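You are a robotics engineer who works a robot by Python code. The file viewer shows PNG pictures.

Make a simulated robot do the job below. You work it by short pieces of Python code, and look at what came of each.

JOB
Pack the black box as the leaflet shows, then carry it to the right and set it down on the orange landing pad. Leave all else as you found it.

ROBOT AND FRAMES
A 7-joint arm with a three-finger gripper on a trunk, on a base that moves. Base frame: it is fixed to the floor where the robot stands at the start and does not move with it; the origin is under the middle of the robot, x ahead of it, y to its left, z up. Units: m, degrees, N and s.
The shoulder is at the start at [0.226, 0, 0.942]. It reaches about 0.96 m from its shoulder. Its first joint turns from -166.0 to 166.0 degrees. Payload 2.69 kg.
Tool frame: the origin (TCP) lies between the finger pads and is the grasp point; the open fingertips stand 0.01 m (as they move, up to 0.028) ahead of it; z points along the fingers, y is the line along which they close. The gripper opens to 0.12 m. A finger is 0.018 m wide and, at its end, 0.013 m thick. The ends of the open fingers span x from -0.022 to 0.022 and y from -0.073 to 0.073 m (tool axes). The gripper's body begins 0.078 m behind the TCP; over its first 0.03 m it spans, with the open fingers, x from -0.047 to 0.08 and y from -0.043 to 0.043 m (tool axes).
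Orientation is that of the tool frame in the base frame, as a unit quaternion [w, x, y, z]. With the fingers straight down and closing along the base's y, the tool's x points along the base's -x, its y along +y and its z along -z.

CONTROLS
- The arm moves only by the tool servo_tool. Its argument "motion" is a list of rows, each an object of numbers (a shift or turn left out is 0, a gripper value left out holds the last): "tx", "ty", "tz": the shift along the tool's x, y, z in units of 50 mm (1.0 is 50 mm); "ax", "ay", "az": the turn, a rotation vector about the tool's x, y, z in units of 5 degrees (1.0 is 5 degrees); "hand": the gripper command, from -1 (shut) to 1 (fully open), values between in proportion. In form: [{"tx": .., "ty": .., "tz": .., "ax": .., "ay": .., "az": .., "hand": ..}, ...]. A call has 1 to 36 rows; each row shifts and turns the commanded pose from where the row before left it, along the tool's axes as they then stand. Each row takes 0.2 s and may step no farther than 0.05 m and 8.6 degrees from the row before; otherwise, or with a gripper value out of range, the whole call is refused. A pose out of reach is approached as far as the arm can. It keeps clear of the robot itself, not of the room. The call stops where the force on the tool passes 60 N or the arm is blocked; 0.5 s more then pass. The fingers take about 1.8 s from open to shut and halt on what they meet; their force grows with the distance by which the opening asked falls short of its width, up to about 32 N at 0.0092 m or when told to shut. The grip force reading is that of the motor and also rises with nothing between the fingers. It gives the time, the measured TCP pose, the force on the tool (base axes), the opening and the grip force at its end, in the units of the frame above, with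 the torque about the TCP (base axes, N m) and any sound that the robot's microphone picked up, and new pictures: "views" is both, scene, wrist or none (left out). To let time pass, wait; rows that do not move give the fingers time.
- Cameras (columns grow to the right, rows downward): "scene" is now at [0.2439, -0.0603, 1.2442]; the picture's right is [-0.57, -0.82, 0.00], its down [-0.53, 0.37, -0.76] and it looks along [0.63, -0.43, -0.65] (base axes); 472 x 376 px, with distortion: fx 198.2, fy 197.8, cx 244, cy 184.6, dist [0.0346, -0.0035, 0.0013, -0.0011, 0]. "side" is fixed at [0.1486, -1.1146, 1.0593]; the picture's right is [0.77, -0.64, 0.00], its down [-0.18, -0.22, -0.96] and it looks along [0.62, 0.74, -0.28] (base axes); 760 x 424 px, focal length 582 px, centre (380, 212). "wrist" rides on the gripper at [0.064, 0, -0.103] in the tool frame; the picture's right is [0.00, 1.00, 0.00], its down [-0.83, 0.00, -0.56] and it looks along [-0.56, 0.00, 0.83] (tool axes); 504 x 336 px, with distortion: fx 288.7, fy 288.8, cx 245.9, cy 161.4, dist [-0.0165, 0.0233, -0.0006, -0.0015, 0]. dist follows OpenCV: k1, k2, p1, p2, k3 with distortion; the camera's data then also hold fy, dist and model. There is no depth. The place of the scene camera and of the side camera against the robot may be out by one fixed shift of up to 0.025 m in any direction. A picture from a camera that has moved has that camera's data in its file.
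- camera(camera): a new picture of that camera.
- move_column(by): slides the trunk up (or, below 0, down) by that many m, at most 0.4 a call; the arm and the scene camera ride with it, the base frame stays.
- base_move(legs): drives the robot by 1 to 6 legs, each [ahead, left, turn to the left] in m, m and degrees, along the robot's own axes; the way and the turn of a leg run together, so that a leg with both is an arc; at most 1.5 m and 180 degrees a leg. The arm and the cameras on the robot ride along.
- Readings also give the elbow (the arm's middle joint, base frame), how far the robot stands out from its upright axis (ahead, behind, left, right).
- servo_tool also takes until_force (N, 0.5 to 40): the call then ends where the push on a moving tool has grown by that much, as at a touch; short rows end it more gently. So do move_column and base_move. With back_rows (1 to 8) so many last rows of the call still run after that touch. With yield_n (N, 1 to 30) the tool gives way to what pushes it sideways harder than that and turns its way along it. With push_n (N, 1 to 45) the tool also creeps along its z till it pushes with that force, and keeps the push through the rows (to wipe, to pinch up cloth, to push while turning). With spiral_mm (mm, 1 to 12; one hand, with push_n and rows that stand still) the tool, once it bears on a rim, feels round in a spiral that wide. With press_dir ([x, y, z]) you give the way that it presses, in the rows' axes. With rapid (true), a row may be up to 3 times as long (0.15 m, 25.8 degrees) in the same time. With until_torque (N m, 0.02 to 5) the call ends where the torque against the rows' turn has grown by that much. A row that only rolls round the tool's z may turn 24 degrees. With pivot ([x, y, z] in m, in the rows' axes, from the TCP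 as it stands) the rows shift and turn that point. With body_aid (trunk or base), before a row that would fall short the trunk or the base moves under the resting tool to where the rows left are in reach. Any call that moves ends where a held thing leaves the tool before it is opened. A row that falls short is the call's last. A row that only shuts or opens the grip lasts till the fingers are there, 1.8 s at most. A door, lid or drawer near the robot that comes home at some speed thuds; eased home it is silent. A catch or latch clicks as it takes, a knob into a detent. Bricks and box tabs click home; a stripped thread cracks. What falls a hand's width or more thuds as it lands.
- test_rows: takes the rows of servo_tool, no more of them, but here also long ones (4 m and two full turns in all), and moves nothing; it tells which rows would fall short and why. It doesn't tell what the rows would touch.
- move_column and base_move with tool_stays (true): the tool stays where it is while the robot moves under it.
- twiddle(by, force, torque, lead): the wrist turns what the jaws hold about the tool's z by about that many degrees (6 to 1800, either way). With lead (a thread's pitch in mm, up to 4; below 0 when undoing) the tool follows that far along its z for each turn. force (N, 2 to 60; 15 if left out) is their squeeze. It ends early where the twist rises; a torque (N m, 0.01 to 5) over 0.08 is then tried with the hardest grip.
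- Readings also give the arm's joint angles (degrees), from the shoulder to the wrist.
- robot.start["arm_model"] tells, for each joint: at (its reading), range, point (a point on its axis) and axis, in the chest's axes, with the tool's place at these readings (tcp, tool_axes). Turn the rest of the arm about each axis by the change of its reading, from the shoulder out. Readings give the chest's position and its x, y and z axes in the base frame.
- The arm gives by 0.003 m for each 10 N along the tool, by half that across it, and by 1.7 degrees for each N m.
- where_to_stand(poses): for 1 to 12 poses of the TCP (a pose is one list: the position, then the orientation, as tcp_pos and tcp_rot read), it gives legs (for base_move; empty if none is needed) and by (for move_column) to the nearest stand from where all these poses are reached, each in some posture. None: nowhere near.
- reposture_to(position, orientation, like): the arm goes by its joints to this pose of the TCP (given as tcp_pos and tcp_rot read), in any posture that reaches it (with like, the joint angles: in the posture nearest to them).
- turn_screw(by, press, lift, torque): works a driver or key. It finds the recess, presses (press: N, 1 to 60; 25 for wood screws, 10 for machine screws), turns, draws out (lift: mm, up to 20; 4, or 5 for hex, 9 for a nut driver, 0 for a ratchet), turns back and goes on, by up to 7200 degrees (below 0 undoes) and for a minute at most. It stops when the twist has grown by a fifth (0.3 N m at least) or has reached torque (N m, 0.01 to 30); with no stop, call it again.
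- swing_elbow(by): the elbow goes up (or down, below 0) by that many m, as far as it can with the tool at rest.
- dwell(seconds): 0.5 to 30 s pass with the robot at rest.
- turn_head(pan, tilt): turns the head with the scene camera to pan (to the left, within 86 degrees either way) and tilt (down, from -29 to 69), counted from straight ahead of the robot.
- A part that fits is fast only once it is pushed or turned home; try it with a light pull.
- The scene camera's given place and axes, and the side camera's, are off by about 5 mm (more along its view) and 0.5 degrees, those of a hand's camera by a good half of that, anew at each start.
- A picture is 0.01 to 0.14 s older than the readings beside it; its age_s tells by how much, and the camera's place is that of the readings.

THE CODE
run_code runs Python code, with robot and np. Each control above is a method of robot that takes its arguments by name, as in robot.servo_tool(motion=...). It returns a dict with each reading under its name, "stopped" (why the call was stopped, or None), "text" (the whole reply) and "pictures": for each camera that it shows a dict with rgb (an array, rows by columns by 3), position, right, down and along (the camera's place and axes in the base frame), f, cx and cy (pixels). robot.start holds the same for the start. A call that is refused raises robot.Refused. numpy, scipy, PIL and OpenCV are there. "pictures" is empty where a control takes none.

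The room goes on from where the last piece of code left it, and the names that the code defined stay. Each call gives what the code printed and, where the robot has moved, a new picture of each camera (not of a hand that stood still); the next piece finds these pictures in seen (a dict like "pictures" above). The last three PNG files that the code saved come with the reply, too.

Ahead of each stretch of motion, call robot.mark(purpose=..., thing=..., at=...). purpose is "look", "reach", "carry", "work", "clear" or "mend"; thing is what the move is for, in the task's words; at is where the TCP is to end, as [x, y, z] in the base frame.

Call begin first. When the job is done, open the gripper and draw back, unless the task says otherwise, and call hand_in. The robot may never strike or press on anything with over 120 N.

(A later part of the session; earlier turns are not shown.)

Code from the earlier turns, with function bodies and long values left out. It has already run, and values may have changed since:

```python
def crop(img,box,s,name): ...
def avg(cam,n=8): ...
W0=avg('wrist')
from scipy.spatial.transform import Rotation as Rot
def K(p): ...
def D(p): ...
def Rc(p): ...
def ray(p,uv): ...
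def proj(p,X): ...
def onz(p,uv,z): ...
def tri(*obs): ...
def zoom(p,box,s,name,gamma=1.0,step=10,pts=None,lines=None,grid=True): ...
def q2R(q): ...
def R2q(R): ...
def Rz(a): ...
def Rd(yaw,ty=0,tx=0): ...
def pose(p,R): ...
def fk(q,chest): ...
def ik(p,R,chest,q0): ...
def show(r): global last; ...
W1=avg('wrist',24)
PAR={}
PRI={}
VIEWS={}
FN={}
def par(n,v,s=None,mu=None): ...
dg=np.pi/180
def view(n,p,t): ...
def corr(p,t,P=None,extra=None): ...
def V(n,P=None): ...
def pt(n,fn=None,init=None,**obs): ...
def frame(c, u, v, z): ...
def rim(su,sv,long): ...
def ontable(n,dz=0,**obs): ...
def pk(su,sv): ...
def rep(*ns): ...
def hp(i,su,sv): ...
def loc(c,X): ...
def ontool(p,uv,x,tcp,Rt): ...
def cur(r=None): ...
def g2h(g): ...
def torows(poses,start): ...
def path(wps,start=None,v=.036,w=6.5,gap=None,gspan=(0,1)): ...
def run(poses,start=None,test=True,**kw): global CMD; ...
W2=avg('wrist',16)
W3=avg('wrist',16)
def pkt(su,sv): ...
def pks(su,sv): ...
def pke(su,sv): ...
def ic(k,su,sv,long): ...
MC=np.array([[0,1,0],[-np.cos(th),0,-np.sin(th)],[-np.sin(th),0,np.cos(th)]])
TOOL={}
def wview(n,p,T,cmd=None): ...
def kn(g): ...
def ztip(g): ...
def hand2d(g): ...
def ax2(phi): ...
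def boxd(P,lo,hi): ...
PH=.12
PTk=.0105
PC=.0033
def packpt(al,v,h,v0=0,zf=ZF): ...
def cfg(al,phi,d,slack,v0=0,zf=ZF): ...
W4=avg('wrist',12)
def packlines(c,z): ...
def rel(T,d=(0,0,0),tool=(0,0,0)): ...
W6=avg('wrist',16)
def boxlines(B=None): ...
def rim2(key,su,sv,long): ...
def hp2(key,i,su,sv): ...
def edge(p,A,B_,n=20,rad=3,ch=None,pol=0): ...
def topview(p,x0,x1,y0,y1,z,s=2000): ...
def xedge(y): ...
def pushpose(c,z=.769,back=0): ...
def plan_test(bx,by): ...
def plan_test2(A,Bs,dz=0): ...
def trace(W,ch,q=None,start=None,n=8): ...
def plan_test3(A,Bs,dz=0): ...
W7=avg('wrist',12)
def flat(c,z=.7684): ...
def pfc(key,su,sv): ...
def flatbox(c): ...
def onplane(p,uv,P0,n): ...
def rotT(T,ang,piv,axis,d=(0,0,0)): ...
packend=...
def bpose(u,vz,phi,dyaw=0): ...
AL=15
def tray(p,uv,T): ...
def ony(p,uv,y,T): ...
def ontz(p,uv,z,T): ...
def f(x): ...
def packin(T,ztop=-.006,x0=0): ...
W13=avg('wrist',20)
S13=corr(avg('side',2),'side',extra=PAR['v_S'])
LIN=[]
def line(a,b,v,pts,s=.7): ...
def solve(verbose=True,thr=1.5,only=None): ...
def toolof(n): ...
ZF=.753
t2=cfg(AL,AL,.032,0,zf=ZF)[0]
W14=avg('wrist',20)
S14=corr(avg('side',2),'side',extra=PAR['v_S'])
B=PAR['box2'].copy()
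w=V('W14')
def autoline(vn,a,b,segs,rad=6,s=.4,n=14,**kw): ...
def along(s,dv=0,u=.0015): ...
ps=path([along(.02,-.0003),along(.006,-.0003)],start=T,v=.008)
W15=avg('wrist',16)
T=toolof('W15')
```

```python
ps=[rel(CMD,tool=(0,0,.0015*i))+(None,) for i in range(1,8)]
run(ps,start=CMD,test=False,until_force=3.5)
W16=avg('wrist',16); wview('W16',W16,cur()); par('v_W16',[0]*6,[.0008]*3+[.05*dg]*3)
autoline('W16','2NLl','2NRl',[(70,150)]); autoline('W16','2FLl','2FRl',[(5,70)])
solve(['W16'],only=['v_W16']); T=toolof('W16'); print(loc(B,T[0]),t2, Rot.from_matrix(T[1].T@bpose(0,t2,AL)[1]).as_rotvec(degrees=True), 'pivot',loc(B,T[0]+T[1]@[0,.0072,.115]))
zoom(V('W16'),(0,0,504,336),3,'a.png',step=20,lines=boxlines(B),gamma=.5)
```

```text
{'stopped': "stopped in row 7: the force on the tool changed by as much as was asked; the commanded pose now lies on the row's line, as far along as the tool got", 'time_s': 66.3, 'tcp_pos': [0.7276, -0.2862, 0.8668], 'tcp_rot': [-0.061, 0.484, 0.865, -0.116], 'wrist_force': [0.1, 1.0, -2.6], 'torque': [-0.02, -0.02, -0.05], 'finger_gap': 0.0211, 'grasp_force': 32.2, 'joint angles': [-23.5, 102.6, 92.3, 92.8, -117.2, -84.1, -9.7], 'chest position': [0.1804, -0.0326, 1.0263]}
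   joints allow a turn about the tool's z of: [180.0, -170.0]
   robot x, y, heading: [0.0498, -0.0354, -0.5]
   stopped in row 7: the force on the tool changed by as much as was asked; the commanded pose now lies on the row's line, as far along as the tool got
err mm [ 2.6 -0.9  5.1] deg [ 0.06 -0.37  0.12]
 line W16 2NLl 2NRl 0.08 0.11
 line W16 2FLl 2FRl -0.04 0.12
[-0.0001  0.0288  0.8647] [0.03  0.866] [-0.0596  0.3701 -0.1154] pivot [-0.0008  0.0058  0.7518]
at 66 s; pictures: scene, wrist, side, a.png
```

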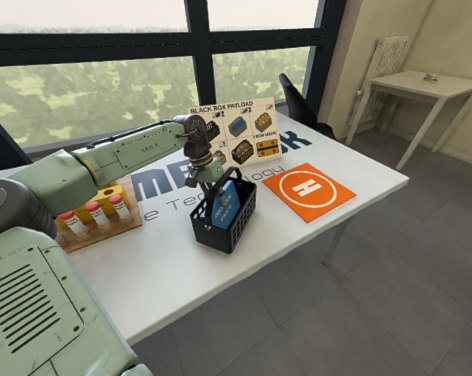

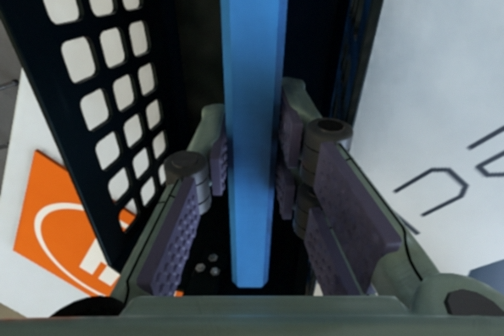

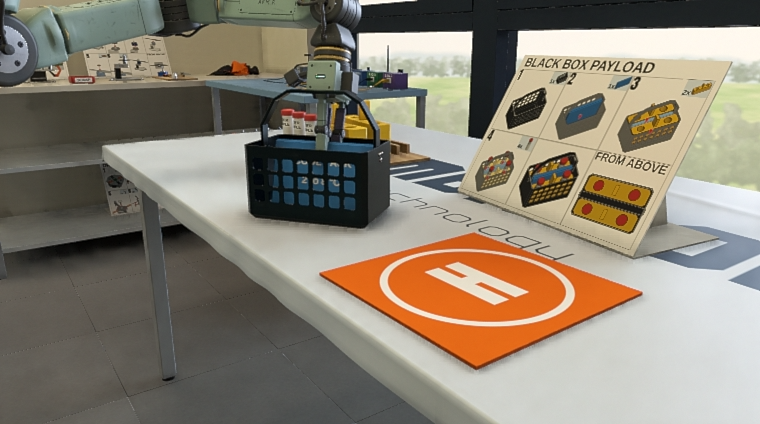

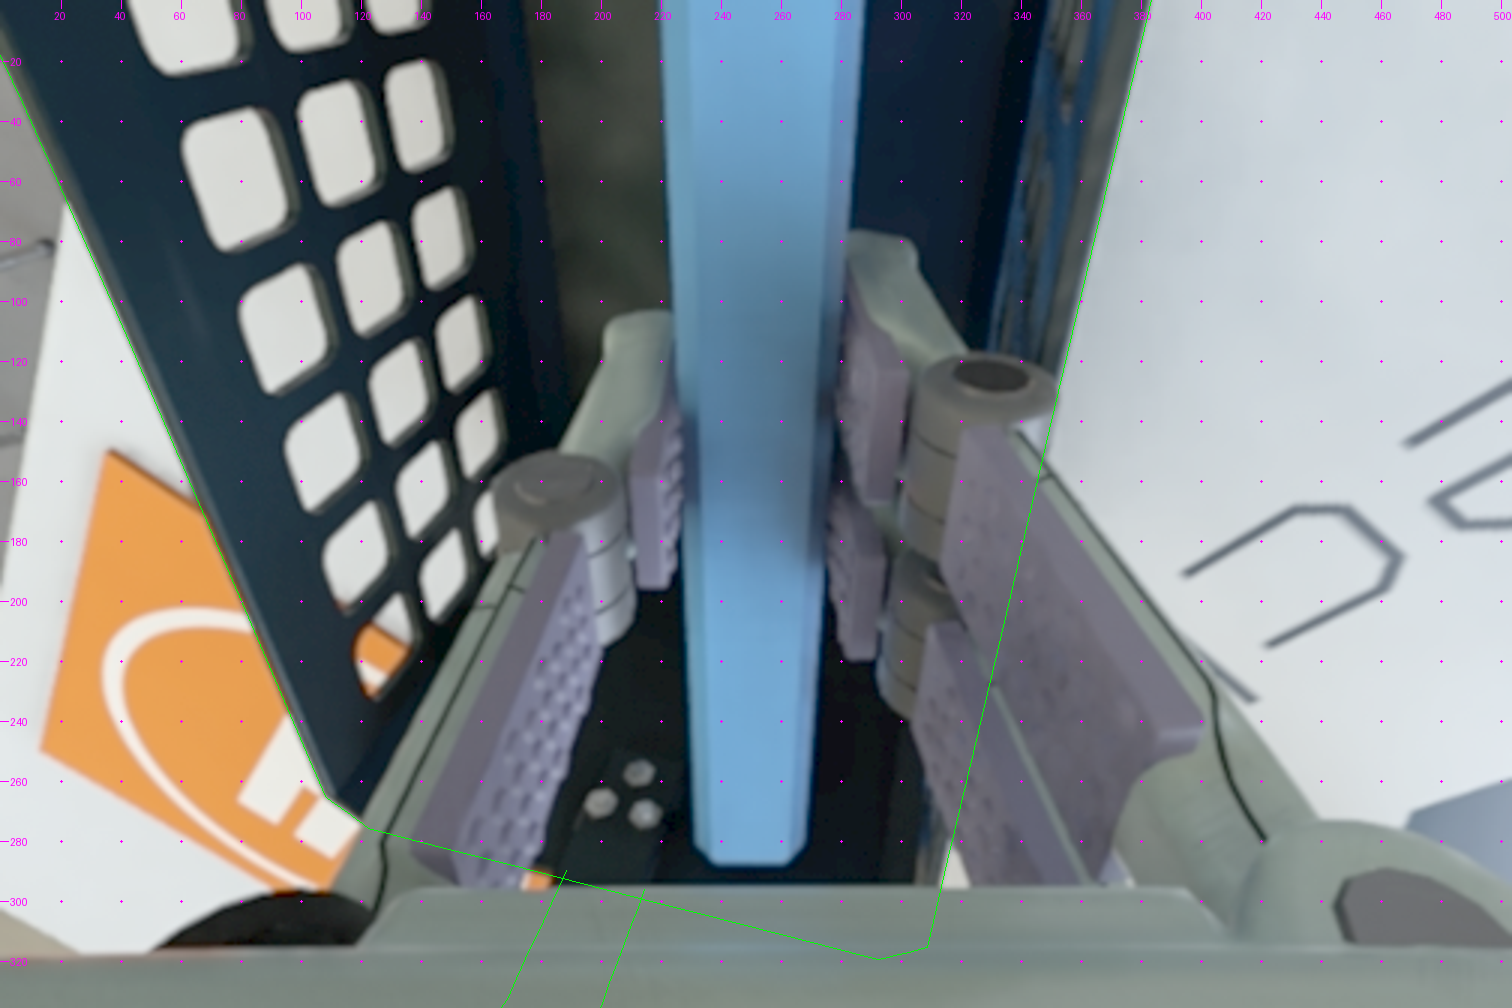

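```python
V0=-.0012; ZF=.752
def cfg2(al,phi,d,g,off=0):
    A=ax2(phi); tp=packpt(al,PTk,PH-d,V0,ZF)+[off,0]
    need=(packpt(al,-PTk,PH-PC,V0,ZF)-tp)@A[0]
    tcp=tp-np.array([-g/2,ztip(g)])@A; P=tcp+hand2d(g)@A
    ov=ztip(g)-(packpt(al,-PTk,PH-PC,V0,ZF)-tcp)@A[1]
    return tcp,need,boxd(P,[-.009,.956],[.009,.962]),boxd(P,[.0628,.75],[.066,.875]),ov
N=14; seq=[]
for i in range(1,N+1):
    s=i/N; s=.5*s+.5*(3*s*s-2*s**3); seq.append([15.8*(1-s),15+17.5*s,.032-.005*min(1,s*2)])
ps2=[]
for i,(al,phi,d) in enumerate(seq):
    nd=cfg2(*seq[min(i+2,N-1)],.03)[1]+(.001 if i<N-4 else .004)
    g=min([x for x in (.025,.0285,.032,.036) if x>=nd]+[.036])
    r=cfg2(al,phi,d,g,.001*(i+1)/N); print(round(al,1),round(phi,1),g,r[0],np.round(np.array(r[1:])*1000,1))
    ps2.append(bpose(0,r[0],phi)+(g2h(g),))
```

```text
15.1 15.8 0.025 [0.0277 0.8662] [21.4  0.   3.6 28. ]
14.2 16.7 0.0285 [0.0255 0.8678] [22.3  0.   4.2 26.7]
13.2 17.9 0.0285 [0.0247 0.869 ] [23.4  0.   4.9 25.1]
12.0 19.2 0.0285 [0.0239 0.8703] [24.4  0.   5.8 23.3]
10.7 20.7 0.0285 [0.0228 0.8717] [25.4  1.2  6.6 21.3]
9.3 22.2 0.032 [0.0201 0.8739] [26.4  0.9  7.5 19.1]
7.9 23.8 0.032 [0.019  0.8753] [27.1  2.8  8.2 16.9]
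6.5 25.3 0.032 [0.0177 0.8757] [28.   4.1  8.2 15.4]
5.1 26.8 0.032 [0.0164 0.8761] [28.8  5.2  8.4 14. ]
3.8 28.3 0.032 [0.0151 0.8764] [29.6  6.2  8.5 12.5]
2.6 29.6 0.036 [0.0123 0.8776] [30.1  5.6  8.7 11.2]
1.6 30.8 0.036 [0.0113 0.8777] [30.6  6.   8.9 10. ]
0.7 31.7 0.036 [0.0105 0.8778] [31.   6.4  9.1  9. ]
0.0 32.5 0.036 [0.0099 0.8779] [31.3  6.7  9.2  8.2]
at 66 s; pictures: none, as the robot has not moved
```

```python
als=[15.5,15.4,15.0,14.2,13.0,11.6,10.1,8.6,7.1,5.6,4.2,2.9,1.7,.7,0]
gs=[.0245,.0245,.0245,.028,.028,.028,.0315,.0315,.0315,.0315,.0355,.0355,.0355,.0355,.0355]
ds=[.032,.0315,.0295,.028]+[.027]*11
ps2=[]; pl=15
for i,(al,g,d) in enumerate(zip(als,gs,ds)):
    off=.001*max(0,i-6)/8
    phis=np.arange(pl,min(pl+2.6,33),.1); sc=[min(cfg2(al,p,d,g,off)[2]+.0005,cfg2(al,p,d,g,off)[3]) for p in phis]; phi=phis[int(np.argmax(sc))]; pl=phi
    r=cfg2(al,phi,d,g,off); print(al,round(phi,1),g,r[0],np.round(np.array(r[1:])*1000,1))
    ps2.append(bpose(0,r[0],phi)+(g2h(g),))
```

```text
15.5 16.7 0.0245 [0.0288 0.8655] [21.6  2.   2.4 28.3]
15.4 16.7 0.0245 [0.0288 0.8661] [21.6  1.9  2.5 27.7]
15.0 17.4 0.0245 [0.0291 0.8682] [22.1  2.4  2.7 25.3]
14.2 18.7 0.028 [0.0273 0.8708] [22.9  2.6  3.1 23. ]
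13.0 20.1 0.028 [0.0264 0.8724] [23.8  3.8  4.1 20.9]
11.6 21.6 0.028 [0.025  0.8731] [24.8  4.7  5.2 19.7]
10.1 23.8 0.0315 [0.0222 0.8745] [26.   5.5  5.9 18.1]
8.6 25.1 0.0315 [0.0207 0.875 ] [27.   6.1  6.6 16.7]
7.1 26.2 0.0315 [0.019  0.8755] [27.8  6.4  6.9 15.4]
5.6 27.5 0.0315 [0.0174 0.8759] [28.7  7.   7.4 14. ]
4.2 29.0 0.0355 [0.0144 0.8772] [29.4  7.   7.5 12.5]
2.9 30.3 0.0355 [0.0132 0.8774] [30.1  7.3  7.7 11.1]
1.7 31.5 0.0355 [0.012  0.8776] [30.6  7.7  8.2  9.7]
0.7 32.5 0.0355 [0.0111 0.8777] [31.1  8.   8.3  8.6]
0 32.9 0.0355 [0.0103 0.8777] [31.3  7.7  8.8  7.9]
at 66 s; pictures: none, as the robot has not moved
```

```python
robot.mark(purpose='work',thing='cool pack',at=ps2[-1][0].tolist())
Ts=(T[0],bpose(0,t2,AL)[1])
run(ps2+[ps2[-1]]*2,start=Ts,until_force=12)
W17=avg('wrist',16); wview('W17',W17,cur()); par('v_W17',[0]*6,[.0008]*3+[.05*dg]*3)
S17=corr(avg('side',2),'side',extra=PAR['v_S'])
zoom(V('W17'),(0,0,504,336),3,'a.png',step=20,lines=boxlines(B)+packlines(B,.8725),gamma=.5)
zoom(S17,(235,10,420,240),5,'b.png',step=20,lines=boxlines(B),gamma=.7)
```

```text
17 rows: every row is in reach
{'stopped': None, 'time_s': 69.8, 'tcp_pos': [0.7104, -0.2942, 0.8791], 'tcp_rot': [-0.138, 0.469, 0.838, -0.243], 'wrist_force': [1.5, -0.1, 0.3], 'torque': [0.01, 0.02, 0.0], 'finger_gap': 0.0356, 'grasp_force': 0.2, 'joint angles': [-23.6, 95.2, 88.2, 85.7, -127.5, -89.6, -5.0], 'chest position': [0.1803, -0.0325, 1.0264]}
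   mean force: [0.38, 0.55, 0.1]
   joints allow a turn about the tool's z of: [180.0, -190.0]
   robot x, y, heading: [0.0498, -0.0354, -0.5]
err mm [0.1 2.  1.4] deg [-0.45  0.23  0.01]
at 70 s; pictures: scene, wrist, side, a.png, b.png
```

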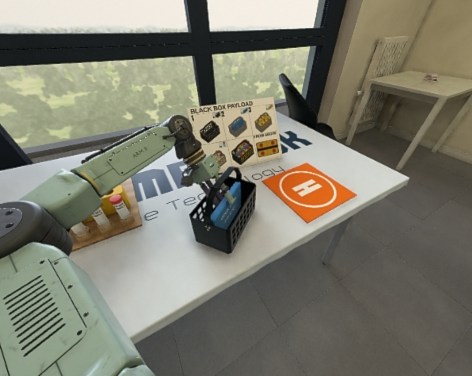

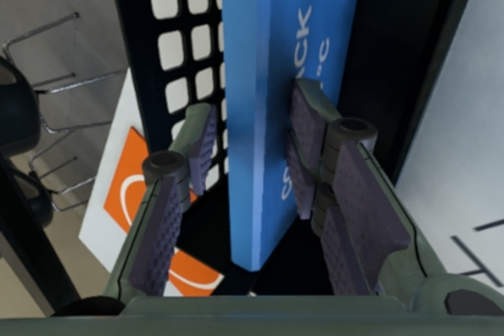

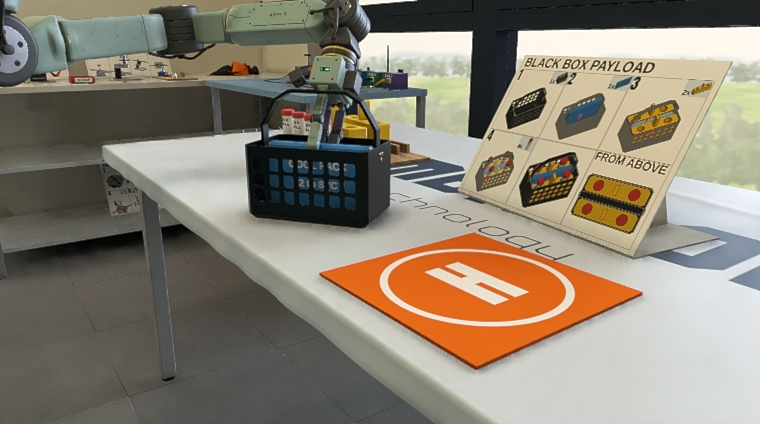

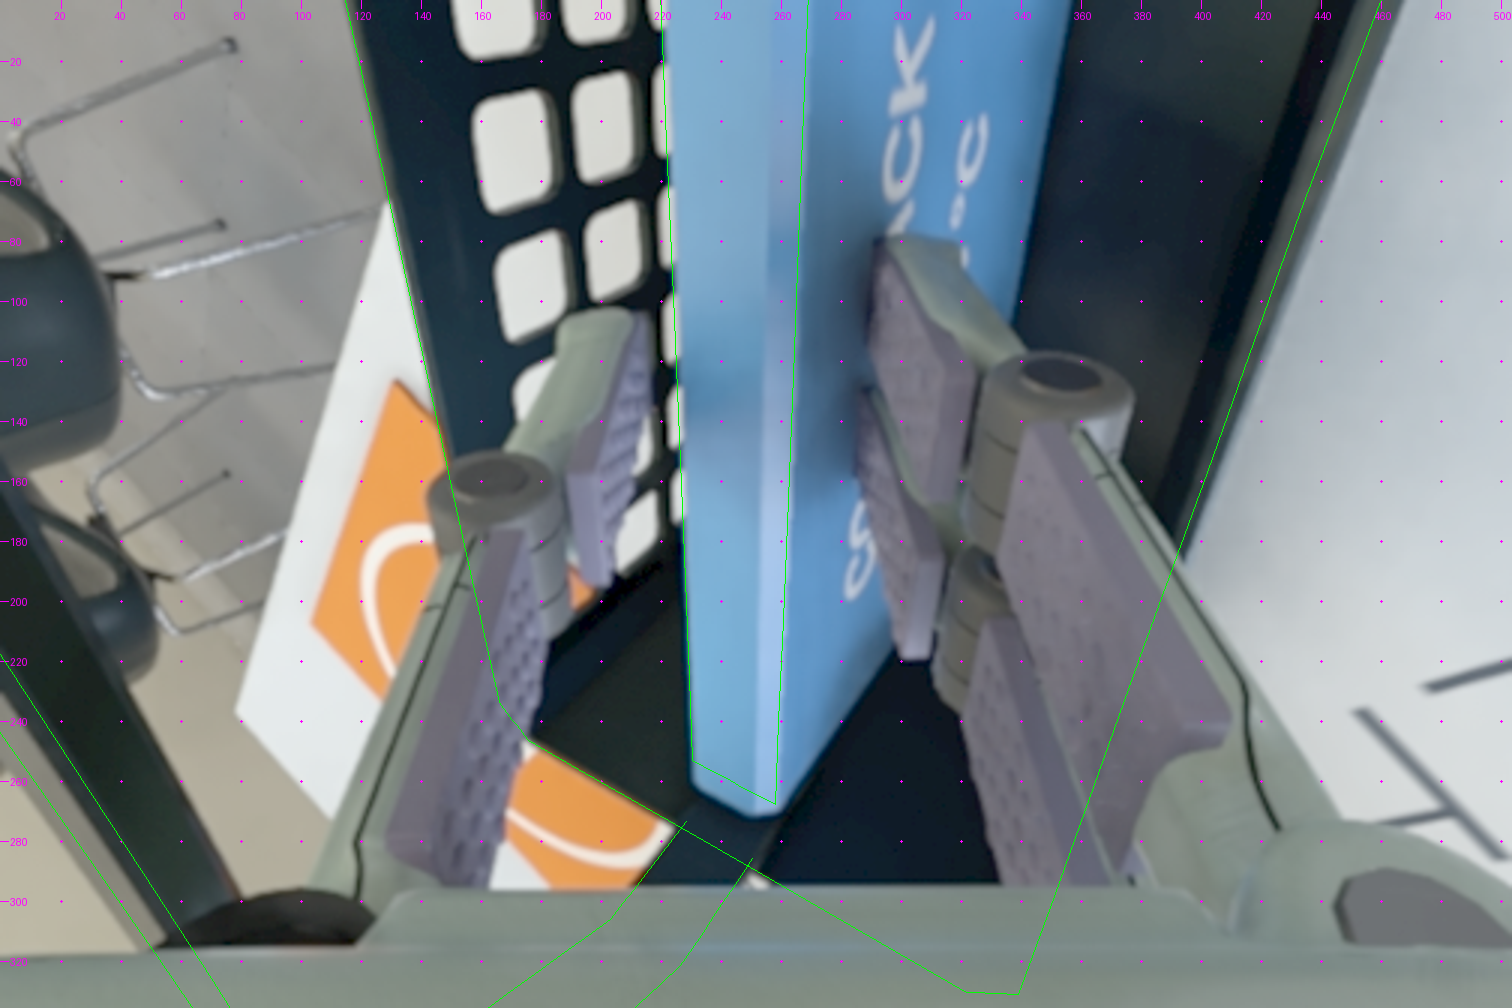

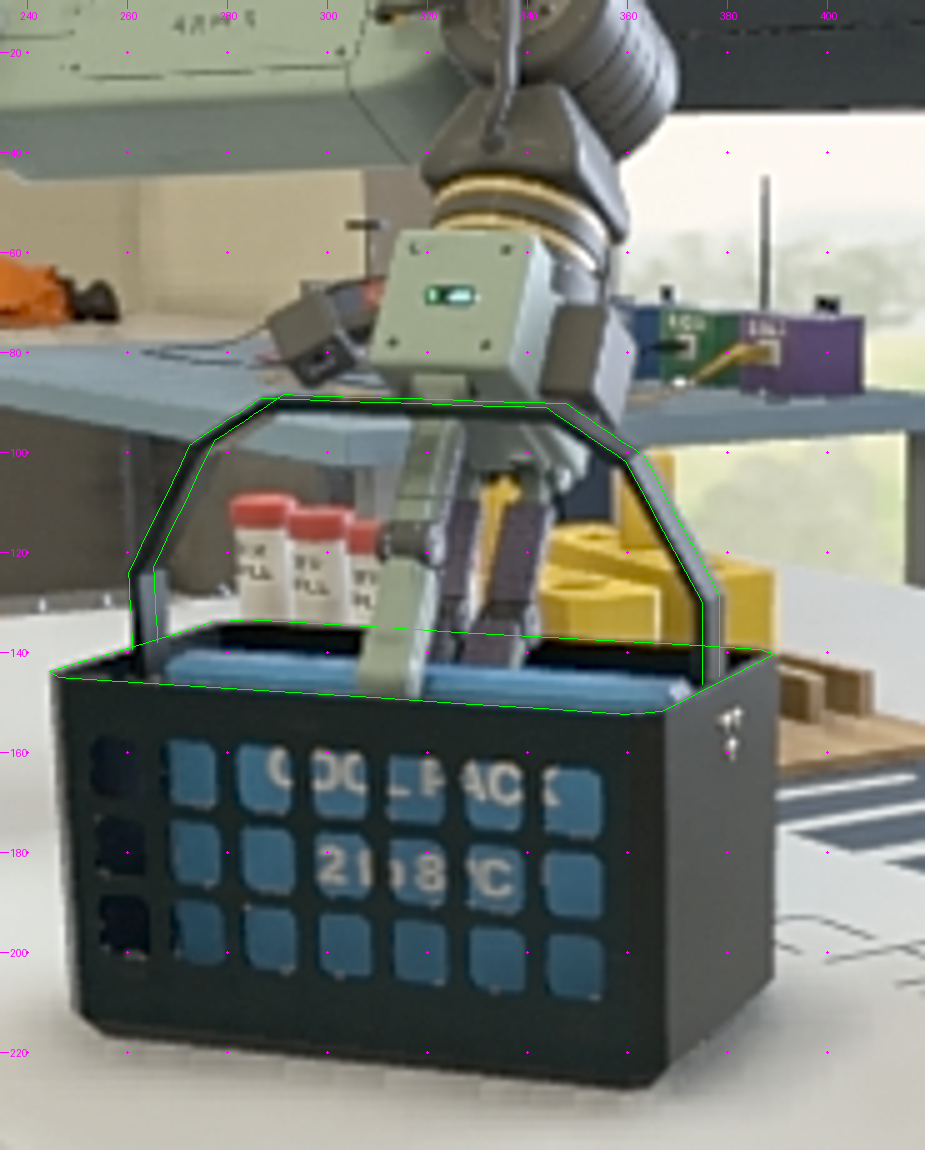

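```python
autoline('W17','2NLl','2NRl',[(72,132)],rad=4); autoline('W17','2FLl','2FRl',[(5,170)],rad=11,ch=[1,1,1]); w=V('W17')
line('2NRe','2FRe','W17',edge(w,(181,249),(216,269.5),8),.5); line('2h0Ln','2h0Rn','W17',edge(w,(8,244),(48,308),10),.5)
solve(['W17'],only=['v_W17']); rep('v_W17'); w=V('W17')
print('near top',[loc(B,onz(w,q,.869)) for q in edge(w,(229.5,190),(230.7,250),2)])
print('far top',[loc(B,onz(w,q,.869)) for q in edge(w,(270,10),(261,240),3)])
print('far foot',[loc(B,onz(w,q,.7555)) for q in edge(w,(355,5),(340,100),3)])
vv=frame(B,0,1,0)-frame(B,0,0,0)
# next stand: both inserts, tubes and the box
ch=np.array([.27+.129,-.05,1.0265]); q=np.array(last['joint angles'])
IA,IB=PAR['iA'],PAR['iB']; by=B[2]/dg
TR=rel(CMD,tool=(0,0,-.13))
W=[(TR[0]+[.22,-.017,0],TR[1]),(frame(IB,0,0,.98),Rd(IB[2]/dg)),(frame(IB,0,0,.895),Rd(IB[2]/dg)),(frame(IB,-.05,-.03,1.05),Rd(IB[2]/dg)),(frame(B,0,.037,1.12),Rd(by)),(frame(B,0,.037,1.03),Rd(by)),(frame(B,0,.037,.89),Rd(by)),(frame(B,0,-.037,1.03),Rd(by)),(frame(B,0,-.037,.89),Rd(by)),(frame(B,.06,-.037,.89),Rd(by)),(frame(B,.06,-.037,1.02),Rd(by))]
trace(W,ch,start=(CMD[0]+[.22,-.017,0],CMD[1]))
```

```text
line W17 2NLl 2NRl 2.56 0.18
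 line W17 2FLl 2FRl -0.43 1.1
 line W17 2NRe 2FRe 0.43 0.22
 line W17 2h0Ln 2h0Rn -1.03 0.15
v_W17 [-0.0026 -0.0017 -0.0013  0.0001 -0.0072 -0.0002] +- [0.0005 0.0005 0.0003 0.0009 0.004  0.0009]
near top [array([-0.0359, -0.0125,  0.869 ]), array([-0.0866, -0.0119,  0.869 ])]
far top [array([0.0557, 0.0089, 0.869 ]), array([0.0105, 0.0093, 0.869 ]), array([-0.064 ,  0.0093,  0.869 ])]
far foot [array([0.0491, 0.0118, 0.7555]), array([0.02  , 0.0118, 0.7555]), array([-0.0148,  0.0119,  0.7555])]
[ -19.  103.   83.   67. -133. -105.    2.] 0.0 elbow [0.4422 0.0829 0.0828] wrist [ 0.7003 -0.1591  0.158 ] [-0.4626 -0.2847 -0.8396]
[ -47.  113.   93.   67. -112.  -96.  -10.] 0.0 elbow [0.3528 0.2189 0.1379] wrist [0.698  0.1233 0.1889] [ 0.  0. -1.]
[ -49.  107.   97.   73. -108.  -89.  -12.] 0.0 elbow [0.3543 0.2362 0.1019] wrist [0.698  0.1233 0.1039] [ 0.  0. -1.]
[ -49.  119.   88.   73. -118. -100.  -16.] 0.0 elbow [0.332  0.2127 0.1783] wrist [0.6588 0.0801 0.2589] [ 0.  0. -1.]
[ -28.  124.   55.  111. -135. -104. -131.] 0.0 elbow [0.3666 0.1106 0.218 ] wrist [ 0.334  -0.2322  0.3289] [ 0.  0. -1.]
[ -29.  119.   62.  123. -129.  -95. -134.] 0.0 elbow [0.3836 0.1225 0.1881] wrist [ 0.334  -0.2322  0.2389] [ 0.  0. -1.]
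[ -27.  112.   81.  134. -112.  -81. -139.] 0.0 elbow [0.4108 0.1187 0.1419] wrist [ 0.334  -0.2322  0.0989] [ 0.  0. -1.]
[ -20.  123.   62.  124. -132.  -91. -145.] 0.0 elbow [0.3872 0.0702 0.2084] wrist [ 0.271  -0.271   0.2389] [ 0.  0. -1.]
[ -16.  118.   81.  136. -115.  -76. -151.] 0.0 elbow [0.4142 0.0533 0.171 ] wrist [ 0.271  -0.271   0.0989] [ 0.  0. -1.]
[ -23.  117.   75.  146. -118.  -75. -154.] 0.0 elbow [0.4031 0.094  0.1736] wrist [ 0.2395 -0.2199  0.0989] [ 0.  0. -1.]
[ -27.  120.   54.  134. -135.  -91. -149.] 0.0 elbow [0.382  0.1111 0.1974] wrist [ 0.2395 -0.2199  0.2289] [ 0.  0. -1.]
at 70 s; pictures: none, as the robot has not moved
```

```python
zoom(W17,(110,55,170,150),9,'a.png',gamma=.5,step=5); zoom(W17,(380,0,480,190),6,'b.png',gamma=.5)
print(W17['rgb'][100,128:146].mean(1).round()); print(W17['rgb'][60,425:452].mean(1).round()); print(W17['rgb'][150,392:416].mean(1).round())
for l in LIN[-4:]: print(l[:3],(l[3][[0,-1],:2]*288.7+[245.9,161.4]).round(1).tolist())
print(Rot.from_matrix(CMD[1].T@(Rc(W17).T@MC)).as_rotvec(degrees=True),Rot.from_matrix(CMD[1].T@cur()[1]).as_rotvec(degrees=True))
for n,Wn in [('W0',W0),('W1',W1),('W2',W2),('W3',W3),('W4',W4),('W6',W6),('W7',W7),('W13',W13),('W14',W14),('W15',W15),('W16',W16),('W17',W17)]: print(n,Rot.from_matrix(TOOL[n][1].T@(Rc(Wn).T@MC)).as_rotvec(degrees=True))
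```

```text
[209. 209. 208. 209. 209. 209. 210. 198. 149.  78.  32.  28.  23.  14.  10.  11.  10.  10.]
[  1.   1.   1.   1.   2.   7.  13.  18.  23.  27.  27.  28.  28.  28.  28.  28.  30.  37.  46.  65.  98. 123. 126. 122. 120. 120. 120.]
[  2.   2.   3.   3.   3.   3.   3.   3.   5.  10.  14.  16.  16.  17.  16.  22.  44.  72.  89. 105. 115. 117. 116. 115.]
('2NLl', '2NRl', 'W17') [[130.6, 72.9], [143.3, 132.1]]
('2FLl', '2FRl', 'W17') [[464.5, 9.1], [401.3, 170.5]]
('2NRe', '2FRe', 'W17') [[180.4, 250.1], [215.3, 270.9]]
('2h0Ln', '2h0Rn', 'W17') [[9.8, 243.3], [51.1, 306.3]]
[-0.2909  0.2156 -0.2858] [-0.4508  0.234   0.0089]
W0 [-0.0127 -0.1109 -0.3722]
W1 [-0.0005 -0.0172 -0.4529]
W2 [ 0.0567  0.0543 -0.3133]
W3 [-0.0126  0.1003 -0.2034]
W4 [-0.048  -0.0193 -0.191 ]
W6 [-0.2164  0.1114 -0.3172]
W7 [-0.0501  0.0578 -0.3562]
W13 [-0.0384  0.0245 -0.2288]
W14 [ 0.0268  0.0308 -0.2319]
W15 [-0.0143  0.068  -0.2736]
W16 [-0.0422 -0.1289 -0.4577]
W17 [ 0.1605 -0.0172 -0.2945]
at 70 s; pictures: a.png, b.png
```

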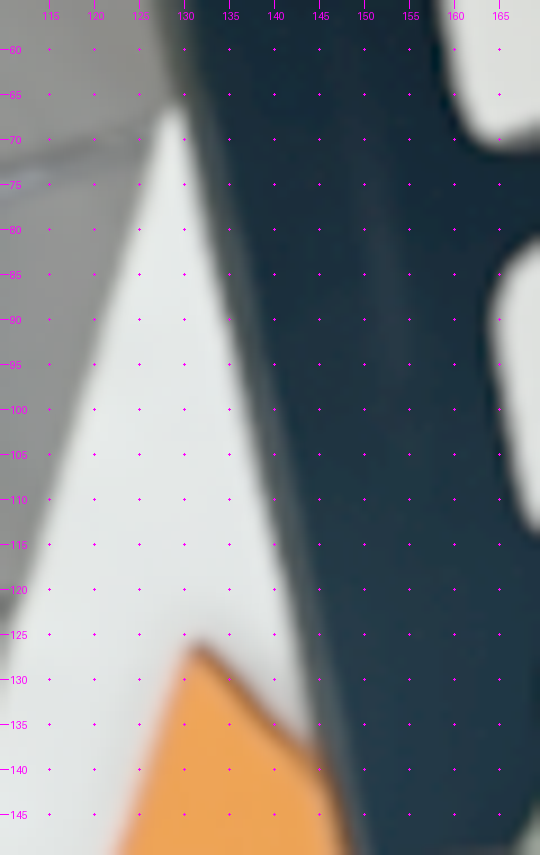

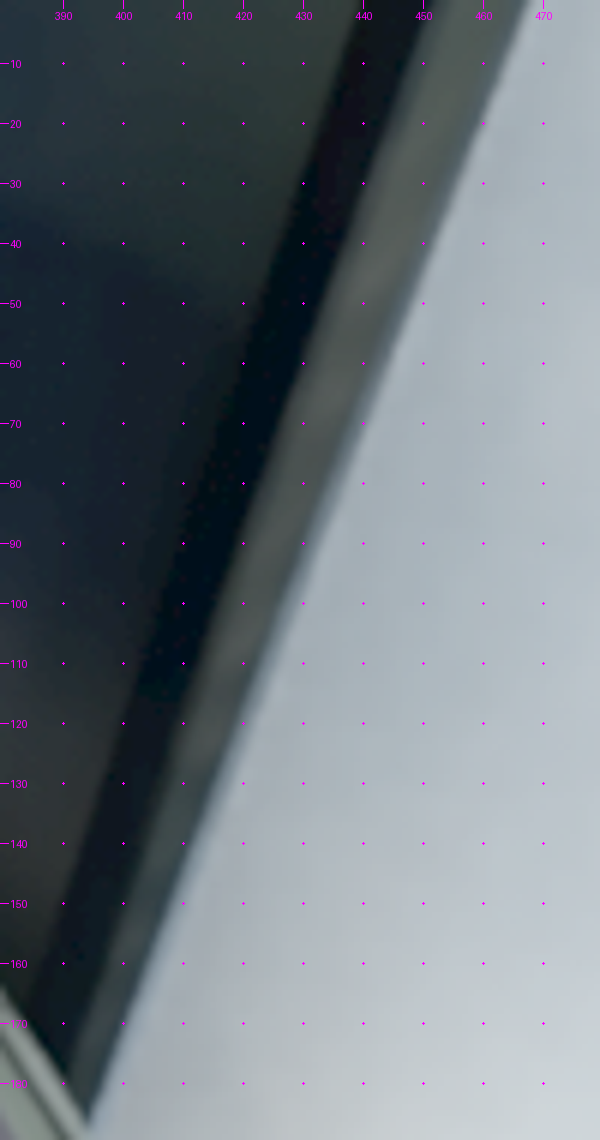

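```python
def boxsig(S): return np.array([edge(S,(245,155),(248,200),12)[:,0].mean(),edge(S,(389.2,197),(389,203),5)[:,0].mean(),edge(S,(262,217.5),(290,220.3),12)[:,1].mean(),edge(S,(330,224),(355,226.5),12)[:,1].mean(),edge(S,(367.5,165),(367.5,210),12)[:,0].mean()])
print(boxsig(S13),boxsig(S14),boxsig(S17))
for n in ('W13','W14','W15','W16','W17'): PRI['v_'+n]=(np.zeros(6),np.array([.0008]*3+[.08*dg]*3))
pt('padNL',W17=(131.3,126.5),W16=(35.3,150),W15=(37.7,150.3)); pt('padNR',W17=(102.8,207.5),W16=(12.7,249.7),W15=(13,250.5))
solve(['W13','W14','W15','W16','W17']); rep('cam_wrist','v_W15','v_W16','v_W17','zt','box2','bdim','hd','hth'); w=V('W17'); B=PAR['box2'].copy()
print('near top',[loc(B,onz(w,q,.869)) for q in edge(w,(229.5,190),(230.7,250),2)])
print('far top',[loc(B,onz(w,q,.869)) for q in edge(w,(270,10),(261,240),3)])
print('far foot',[loc(B,onz(w,q,.7555)) for q in edge(w,(355,5),(340,100),3)])
print('inner',loc(B,onz(w,(431.3,60),PAR['bdim'][3])),loc(B,onz(w,(444.3,60),PAR['bdim'][3])))
```

```text
[246.0593 389.4398 219.4556 226.3528 367.4833] [246.051  389.4198 219.4556 226.3528 367.5   ] [246.5166 389.4398 219.1239 226.0212 367.7583]
W13 rms 0.21 []
W14 rms 0.82 []
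W17 rms 0.25 []
W16 rms 0.19 []
W15 rms 0.22 []
 line W13 2h0Ln 2h0Rn -0.12 0.17
 line W13 2h0Lf 2h0Rf 0.48 0.11
 line W13 2NRe 2FRe 0.06 0.02
 line W14 2NLl 2NRl -0.84 0.19
 line W14 2FLl 2FRl 0.19 0.15
 line W14 2NRe 2FRe -0.19 0.14
 line W14 2h0Ln 2h0Rn 0.66 0.12
 line W14 2u0L 2u0R -0.01 0.64
 line W15 2NLl 2NRl -0.01 0.13
 line W15 2FLl 2FRl 0.02 0.11
 line W16 2NLl 2NRl 0.02 0.08
 line W16 2FLl 2FRl -0.03 0.11
 line W17 2NLl 2NRl 1.08 0.12
 line W17 2FLl 2FRl -0.2 0.98
 line W17 2NRe 2FRe 0.39 0.15
 line W17 2h0Ln 2h0Rn -0.57 0.2
cam_wrist [-0.0036  0.0004 -0.0019  0.0019 -0.0055 -0.0002] +- [0.0002 0.0005 0.0008 0.0011 0.001  0.0011]
v_W15 [ 0.0005 -0.0006 -0.0001 -0.0012 -0.0004 -0.0008] +- [0.0004 0.0006 0.0005 0.0013 0.0011 0.0013]
v_W16 [-0.0002 -0.0008  0.0008 -0.0006 -0.001   0.    ] +- [0.0004 0.0006 0.0005 0.0012 0.0011 0.0013]
v_W17 [-0.0015 -0.001  -0.0003  0.001  -0.0025  0.0005] +- [0.0005 0.0006 0.0005 0.0013 0.0013 0.0013]
zt [0.7503] +- [0.001]
box2 [ 0.7015 -0.3017  0.549 ] +- [0.0004 0.0004 0.0022]
bdim [0.1079 0.0657 0.0085 0.8752] +- [0.0002 0.0002 0.0002 0.0009]
hd [0.0089 0.0511 0.9608 0.0782 0.9455 0.1041 0.9015] +- [0.0002 0.0004 0.0009 0.0005 0.001  0.0005 0.001 ]
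hth [0.0049] +- [0.0003]
near top [array([-0.0364, -0.0119,  0.869 ]), array([-0.087 , -0.0113,  0.869 ])]
far top [array([0.0548, 0.0094, 0.869 ]), array([0.0099, 0.0098, 0.869 ]), array([-0.0642,  0.0098,  0.869 ])]
far foot [array([0.0479, 0.0115, 0.7555]), array([0.0189, 0.0115, 0.7555]), array([-0.0158,  0.0116,  0.7555])]
inner [0.0466 0.063  0.8752] [0.047  0.0659 0.8752]
at 70 s; pictures: none, as the robot has not moved
```

```python
def defbox(k,init):
    key='box'+k; par(key,init,[.01,.01,.05])
    for nm,su,sv,lg in [('NLl',1,-1,1),('NLe',1,-1,0),('FLl',1,1,1),('FLe',1,1,0),('NRl',-1,-1,1),('NRe',-1,-1,0),('FRl',-1,1,1),('FRe',-1,1,0)]: FN[k+nm]=rim2(key,su,sv,lg)
    for i in range(3):
        for a,su in (('L',1),('R',-1)):
            for b,sv in (('n',-1),('f',1)): FN['%sh%d%s%s'%(k,i,a,b)]=hp2(key,i,su,sv)
defbox('3',B)
LIN[:]=[(('3'+l[0][1:],'3'+l[1][1:])+l[2:]) if l[2]=='W17' else l for l in LIN]
line('3FLl','3FRl','W17',np.r_[edge(w,(465,6),(448,50),8),edge(w,(406,156),(398,177),5)],.7)
solve(['W14','W17']); rep('cam_wrist','v_W17','zt','box2','box3','bdim','hd'); w=V('W17'); B=PAR['box3'].copy()
print('near top',[loc(B,onz(w,q,.869)) for q in edge(w,(229.5,190),(230.7,250),2)])
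print('far top',[loc(B,onz(w,q,.869)) for q in edge(w,(270,10),(261,240),3)])
print('far foot',[loc(B,onz(w,q,.7555)) for q in edge(w,(355,5),(340,100),3)])
print('inner',loc(B,onz(w,(431.3,60),PAR['bdim'][3])),loc(B,onz(w,(444.3,60),PAR['bdim'][3])))
T=toolof('W17'); print(loc(B,T[0]))
```

```text
W14 rms 0.6 []
W17 rms 0.15 []
 line W14 2NLl 2NRl -0.63 0.18
 line W14 2FLl 2FRl 0.09 0.18
 line W14 2NRe 2FRe -0.12 0.12
 line W14 2h0Ln 2h0Rn 0.49 0.12
 line W14 2u0L 2u0R -0.01 0.64
 line W17 3NLl 3NRl 0.83 0.38
 line W17 3NRe 3FRe 0.01 0.12
 line W17 3h0Ln 3h0Rn -0.41 0.13
 line W17 3FLl 3FRl -0.74 0.99
cam_wrist [-0.0037  0.0007 -0.002   0.0014 -0.0057 -0.0005] +- [0.0002 0.0005 0.0008 0.0011 0.001  0.0011]
v_W17 [-0.0007  0.0002 -0.0006  0.0004 -0.0009 -0.0011] +- [0.0007 0.0006 0.0006 0.0012 0.0012 0.0015]
zt [0.7503] +- [0.001]
box2 [ 0.7014 -0.3016  0.5521] +- [0.0004 0.0004 0.0022]
box3 [ 0.7032 -0.3048  0.5221] +- [0.0008 0.0011 0.0062]
bdim [0.1079 0.0658 0.0086 0.8751] +- [0.0003 0.0002 0.0002 0.0009]
hd [0.0088 0.051  0.9613 0.0781 0.9456 0.104  0.9016] +- [0.0002 0.0004 0.0009 0.0005 0.001  0.0005 0.001 ]
near top [array([-0.0346, -0.0103,  0.869 ]), array([-0.0855, -0.0085,  0.869 ])]
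far top [array([0.0577, 0.0089, 0.869 ]), array([0.0126, 0.0105, 0.869 ]), array([-0.0621,  0.0123,  0.869 ])]
far foot [array([0.0509, 0.0113, 0.7555]), array([0.0217, 0.0121, 0.7555]), array([-0.0131,  0.013 ,  0.7555])]
inner [0.0508 0.063  0.8751] [0.0512 0.066  0.8751]
[0.0059 0.0104 0.8799]
at 70 s; pictures: none, as the robot has not moved
```

```python
par('wall',[.003],[.0004])
def definner(k):
    for nm,su,sv in [('iFL',1,1),('iFR',-1,1),('iNL',1,-1),('iNR',-1,-1)]: FN[k+nm]=lambda P,su=su,sv=sv:frame(P['box'+k],su*(P['bdim'][0]-P['wall'][0]),sv*(P['bdim'][1]-P['wall'][0]),P['bdim'][3])
definner('3')
line('3FLl','3FRl','W17',edge(w,(465,6),(453,37),8),.7)
line('3iFL','3iFR','W17',edge(w,(450.5,5),(404,140),20),.6)
solve(['W14','W17']); rep('v_W17','box2','box3','bdim','wall'); w=V('W17'); B=PAR['box3'].copy()
print('near top',[loc(B,onz(w,q,.869)) for q in edge(w,(229.5,190),(230.7,250),2)])
print('far top',[loc(B,onz(w,q,.869)) for q in edge(w,(270,10),(261,240),3)])
print('far foot',[loc(B,onz(w,q,.7555)) for q in edge(w,(355,5),(340,100),3)])
T=toolof('W17'); print(loc(B,T[0]))
```

```text
W14 rms 0.59 []
W17 rms 0.14 []
 line W14 2NLl 2NRl -0.61 0.17
 line W14 2FLl 2FRl 0.08 0.18
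 line W14 2NRe 2FRe -0.11 0.12
 line W14 2h0Ln 2h0Rn 0.48 0.12
 line W14 2u0L 2u0R -0.01 0.64
 line W17 3NLl 3NRl 0.79 0.38
 line W17 3NRe 3FRe 0.01 0.12
 line W17 3h0Ln 3h0Rn -0.4 0.13
 line W17 3FLl 3FRl -0.38 0.29
 line W17 3iFL 3iFR -0.33 1.92
v_W17 [-0.0007  0.0002 -0.0007  0.0004 -0.0009 -0.0011] +- [0.0007 0.0006 0.0006 0.0012 0.0012 0.0015]
box2 [ 0.7014 -0.3016  0.5521] +- [0.0004 0.0004 0.0022]
box3 [ 0.7031 -0.3049  0.5223] +- [0.0008 0.0012 0.0071]
bdim [0.1079 0.0658 0.0086 0.8751] +- [0.0003 0.0002 0.0002 0.0009]
wall [0.0027] +- [0.0002]
near top [array([-0.0346, -0.0102,  0.869 ]), array([-0.0855, -0.0084,  0.869 ])]
far top [array([0.0578, 0.009 , 0.869 ]), array([0.0126, 0.0106, 0.869 ]), array([-0.062 ,  0.0124,  0.869 ])]
far foot [array([0.051 , 0.0114, 0.7555]), array([0.0218, 0.0122, 0.7555]), array([-0.013 ,  0.0131,  0.7555])]
[0.0059 0.0105 0.88  ]
at 70 s; pictures: none, as the robot has not moved
```

```python
w0=corr(VIEWS['W17'][0],'wrist'); B2=PAR['box2']; zr=PAR['bdim'][3]
for nm,E in [('near out',edge(w0,(130.6,73),(143.3,132),4)),('near out top',edge(w0,(115.5,3),(127,58),4)),('far out',edge(w0,(466,3),(398,177),10)),('far in',edge(w0,(450.5,5),(401,150),10,rad=2.5))]:
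    print(nm,[(round(l[0],3),round(l[1]*1000,1)) for l in [loc(B2,onz(w0,q,zr)).tolist() for q in E]])
print('end',[loc(B2,onz(w0,q,zr)) for q in edge(w0,(181,249),(216,269.5),3)])
print('handle',[loc(B2,onz(w0,q,.9613)) for q in edge(w0,(9.8,243.3),(51,306),3)],[loc(B2,onz(w0,q,.9613)) for q in [(2,220),(55,308)]],[loc(B2,onz(w0,q,.9563)) for q in edge(w0,(45,234),(78,294),3)])
print('near top',[loc(B2,onz(w0,q,.869)) for q in edge(w,(229.5,190),(230.7,250),2)])
print('far top',[loc(B2,onz(w0,q,.869)) for q in edge(w,(270,10),(261,240),3)])
print('far foot',[loc(B2,onz(w0,q,.7555)) for q in edge(w,(355,5),(340,100),3)]); print(loc(B2,w0['position']))
```

```text
near out [(0.021, -65.3), (0.01, -65.1), (-0.001, -65.2), (-0.014, -65.4)]
near out top [(0.052, -65.4), (0.045, -65.2), (0.037, -65.3), (0.028, -65.6)]
far out [(0.059, 67.4), (0.055, 67.4), (0.05, 67.5), (0.045, 67.4), (0.04, 67.5), (0.034, 67.5), (0.028, 67.4), (0.022, 66.8), (0.014, 66.8), (0.007, 66.7)]
far in [(0.058, 64.2), (0.055, 64.3), (0.051, 64.2), (0.047, 64.2), (0.043, 64.2), (0.038, 64.2), (0.033, 64.2), (0.028, 64.8), (0.023, 64.8), (0.017, 64.8)]
end [array([-0.1086, -0.0522,  0.8751]), array([-0.1088, -0.0354,  0.8751]), array([-0.1094, -0.0198,  0.8751])]
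handle [array([ 0.0157, -0.0013,  0.9613]), array([ 0.0047, -0.0014,  0.9613]), array([-0.0086, -0.0013,  0.9613])] [array([0.0272, 0.0068, 0.9613]), array([-0.0064,  0.0021,  0.9613])] [array([0.0179, 0.0051, 0.9563]), array([0.0076, 0.005 , 0.9563]), array([-0.0045,  0.005 ,  0.9563])]
near top [array([-0.0372, -0.0107,  0.869 ]), array([-0.0877, -0.0104,  0.869 ])]
far top [array([0.0537, 0.011 , 0.869 ]), array([0.0089, 0.0113, 0.869 ]), array([-0.0651,  0.0109,  0.869 ])]
far foot [array([0.0468, 0.0128, 0.7555]), array([0.0178, 0.0127, 0.7555]), array([-0.0169,  0.0127,  0.7555])]
[0.0654 0.0645 0.9699]
at 70 s; pictures: none, as the robot has not moved
```

```python
LIN[:]=[l for l in LIN if not (l[2]=='W17' and l[0]=='3h0Ln')]
line('3iFL','3iFR','W17',edge(w0,(450.5,5),(418,100),10,rad=2.5),.6)
solve(['W17']); rep('box3','bdim','wall'); B=PAR['box3'].copy(); IA=PAR['iA'].copy()
T=toolof('W17'); T=(T[0],CMD[1])
out=rel(T,tool=(0,0,-.09))
robot.mark(purpose='clear',thing='cool pack',at=out[0].tolist())
ps=path([rel(T,tool=(0,0,-.03)),out],start=T,v=.02)
run(ps,start=T)
W18=avg('wrist',12); wview('W18',W18,cur())
zoom(V('W18'),(0,0,504,336),3,'a.png',step=20,lines=boxlines(B)+packlines(B,.8725),gamma=.5)
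```

```text
W17 rms 0.24 []
 line W17 3NLl 3NRl 0.09 0.13
 line W17 3NRe 3FRe -0.0 0.1
 line W17 3FLl 3FRl -0.11 0.09
 line W17 3iFL 3iFR 0.01 0.35
box3 [ 0.7023 -0.3018  0.5431] +- [0.0008 0.0013 0.0095]
bdim [0.1078 0.0657 0.0085 0.8751] +- [0.0003 0.0002 0.0002 0.0009]
wall [0.0031] +- [0.0001]
7 rows: every row is in reach
{'stopped': None, 'time_s': 71.5, 'tcp_pos': [0.7512, -0.2702, 0.9535], 'tcp_rot': [-0.138, 0.467, 0.838, -0.244], 'wrist_force': [-0.7, 0.6, -0.1], 'torque': [0.02, 0.01, -0.01], 'finger_gap': 0.0356, 'grasp_force': 0.1, 'joint angles': [-21.8, 100.6, 84.6, 73.9, -131.7, -99.5, -0.5], 'chest position': [0.1803, -0.0326, 1.0267]}
   joints allow a turn about the tool's z of: [180.0, -190.0]
   robot x, y, heading: [0.0498, -0.0354, -0.5]
err mm [ 0.2 -1.  -0.6] deg [-0.32  0.12 -0.17]
at 72 s; pictures: scene, wrist, side, a.png
```

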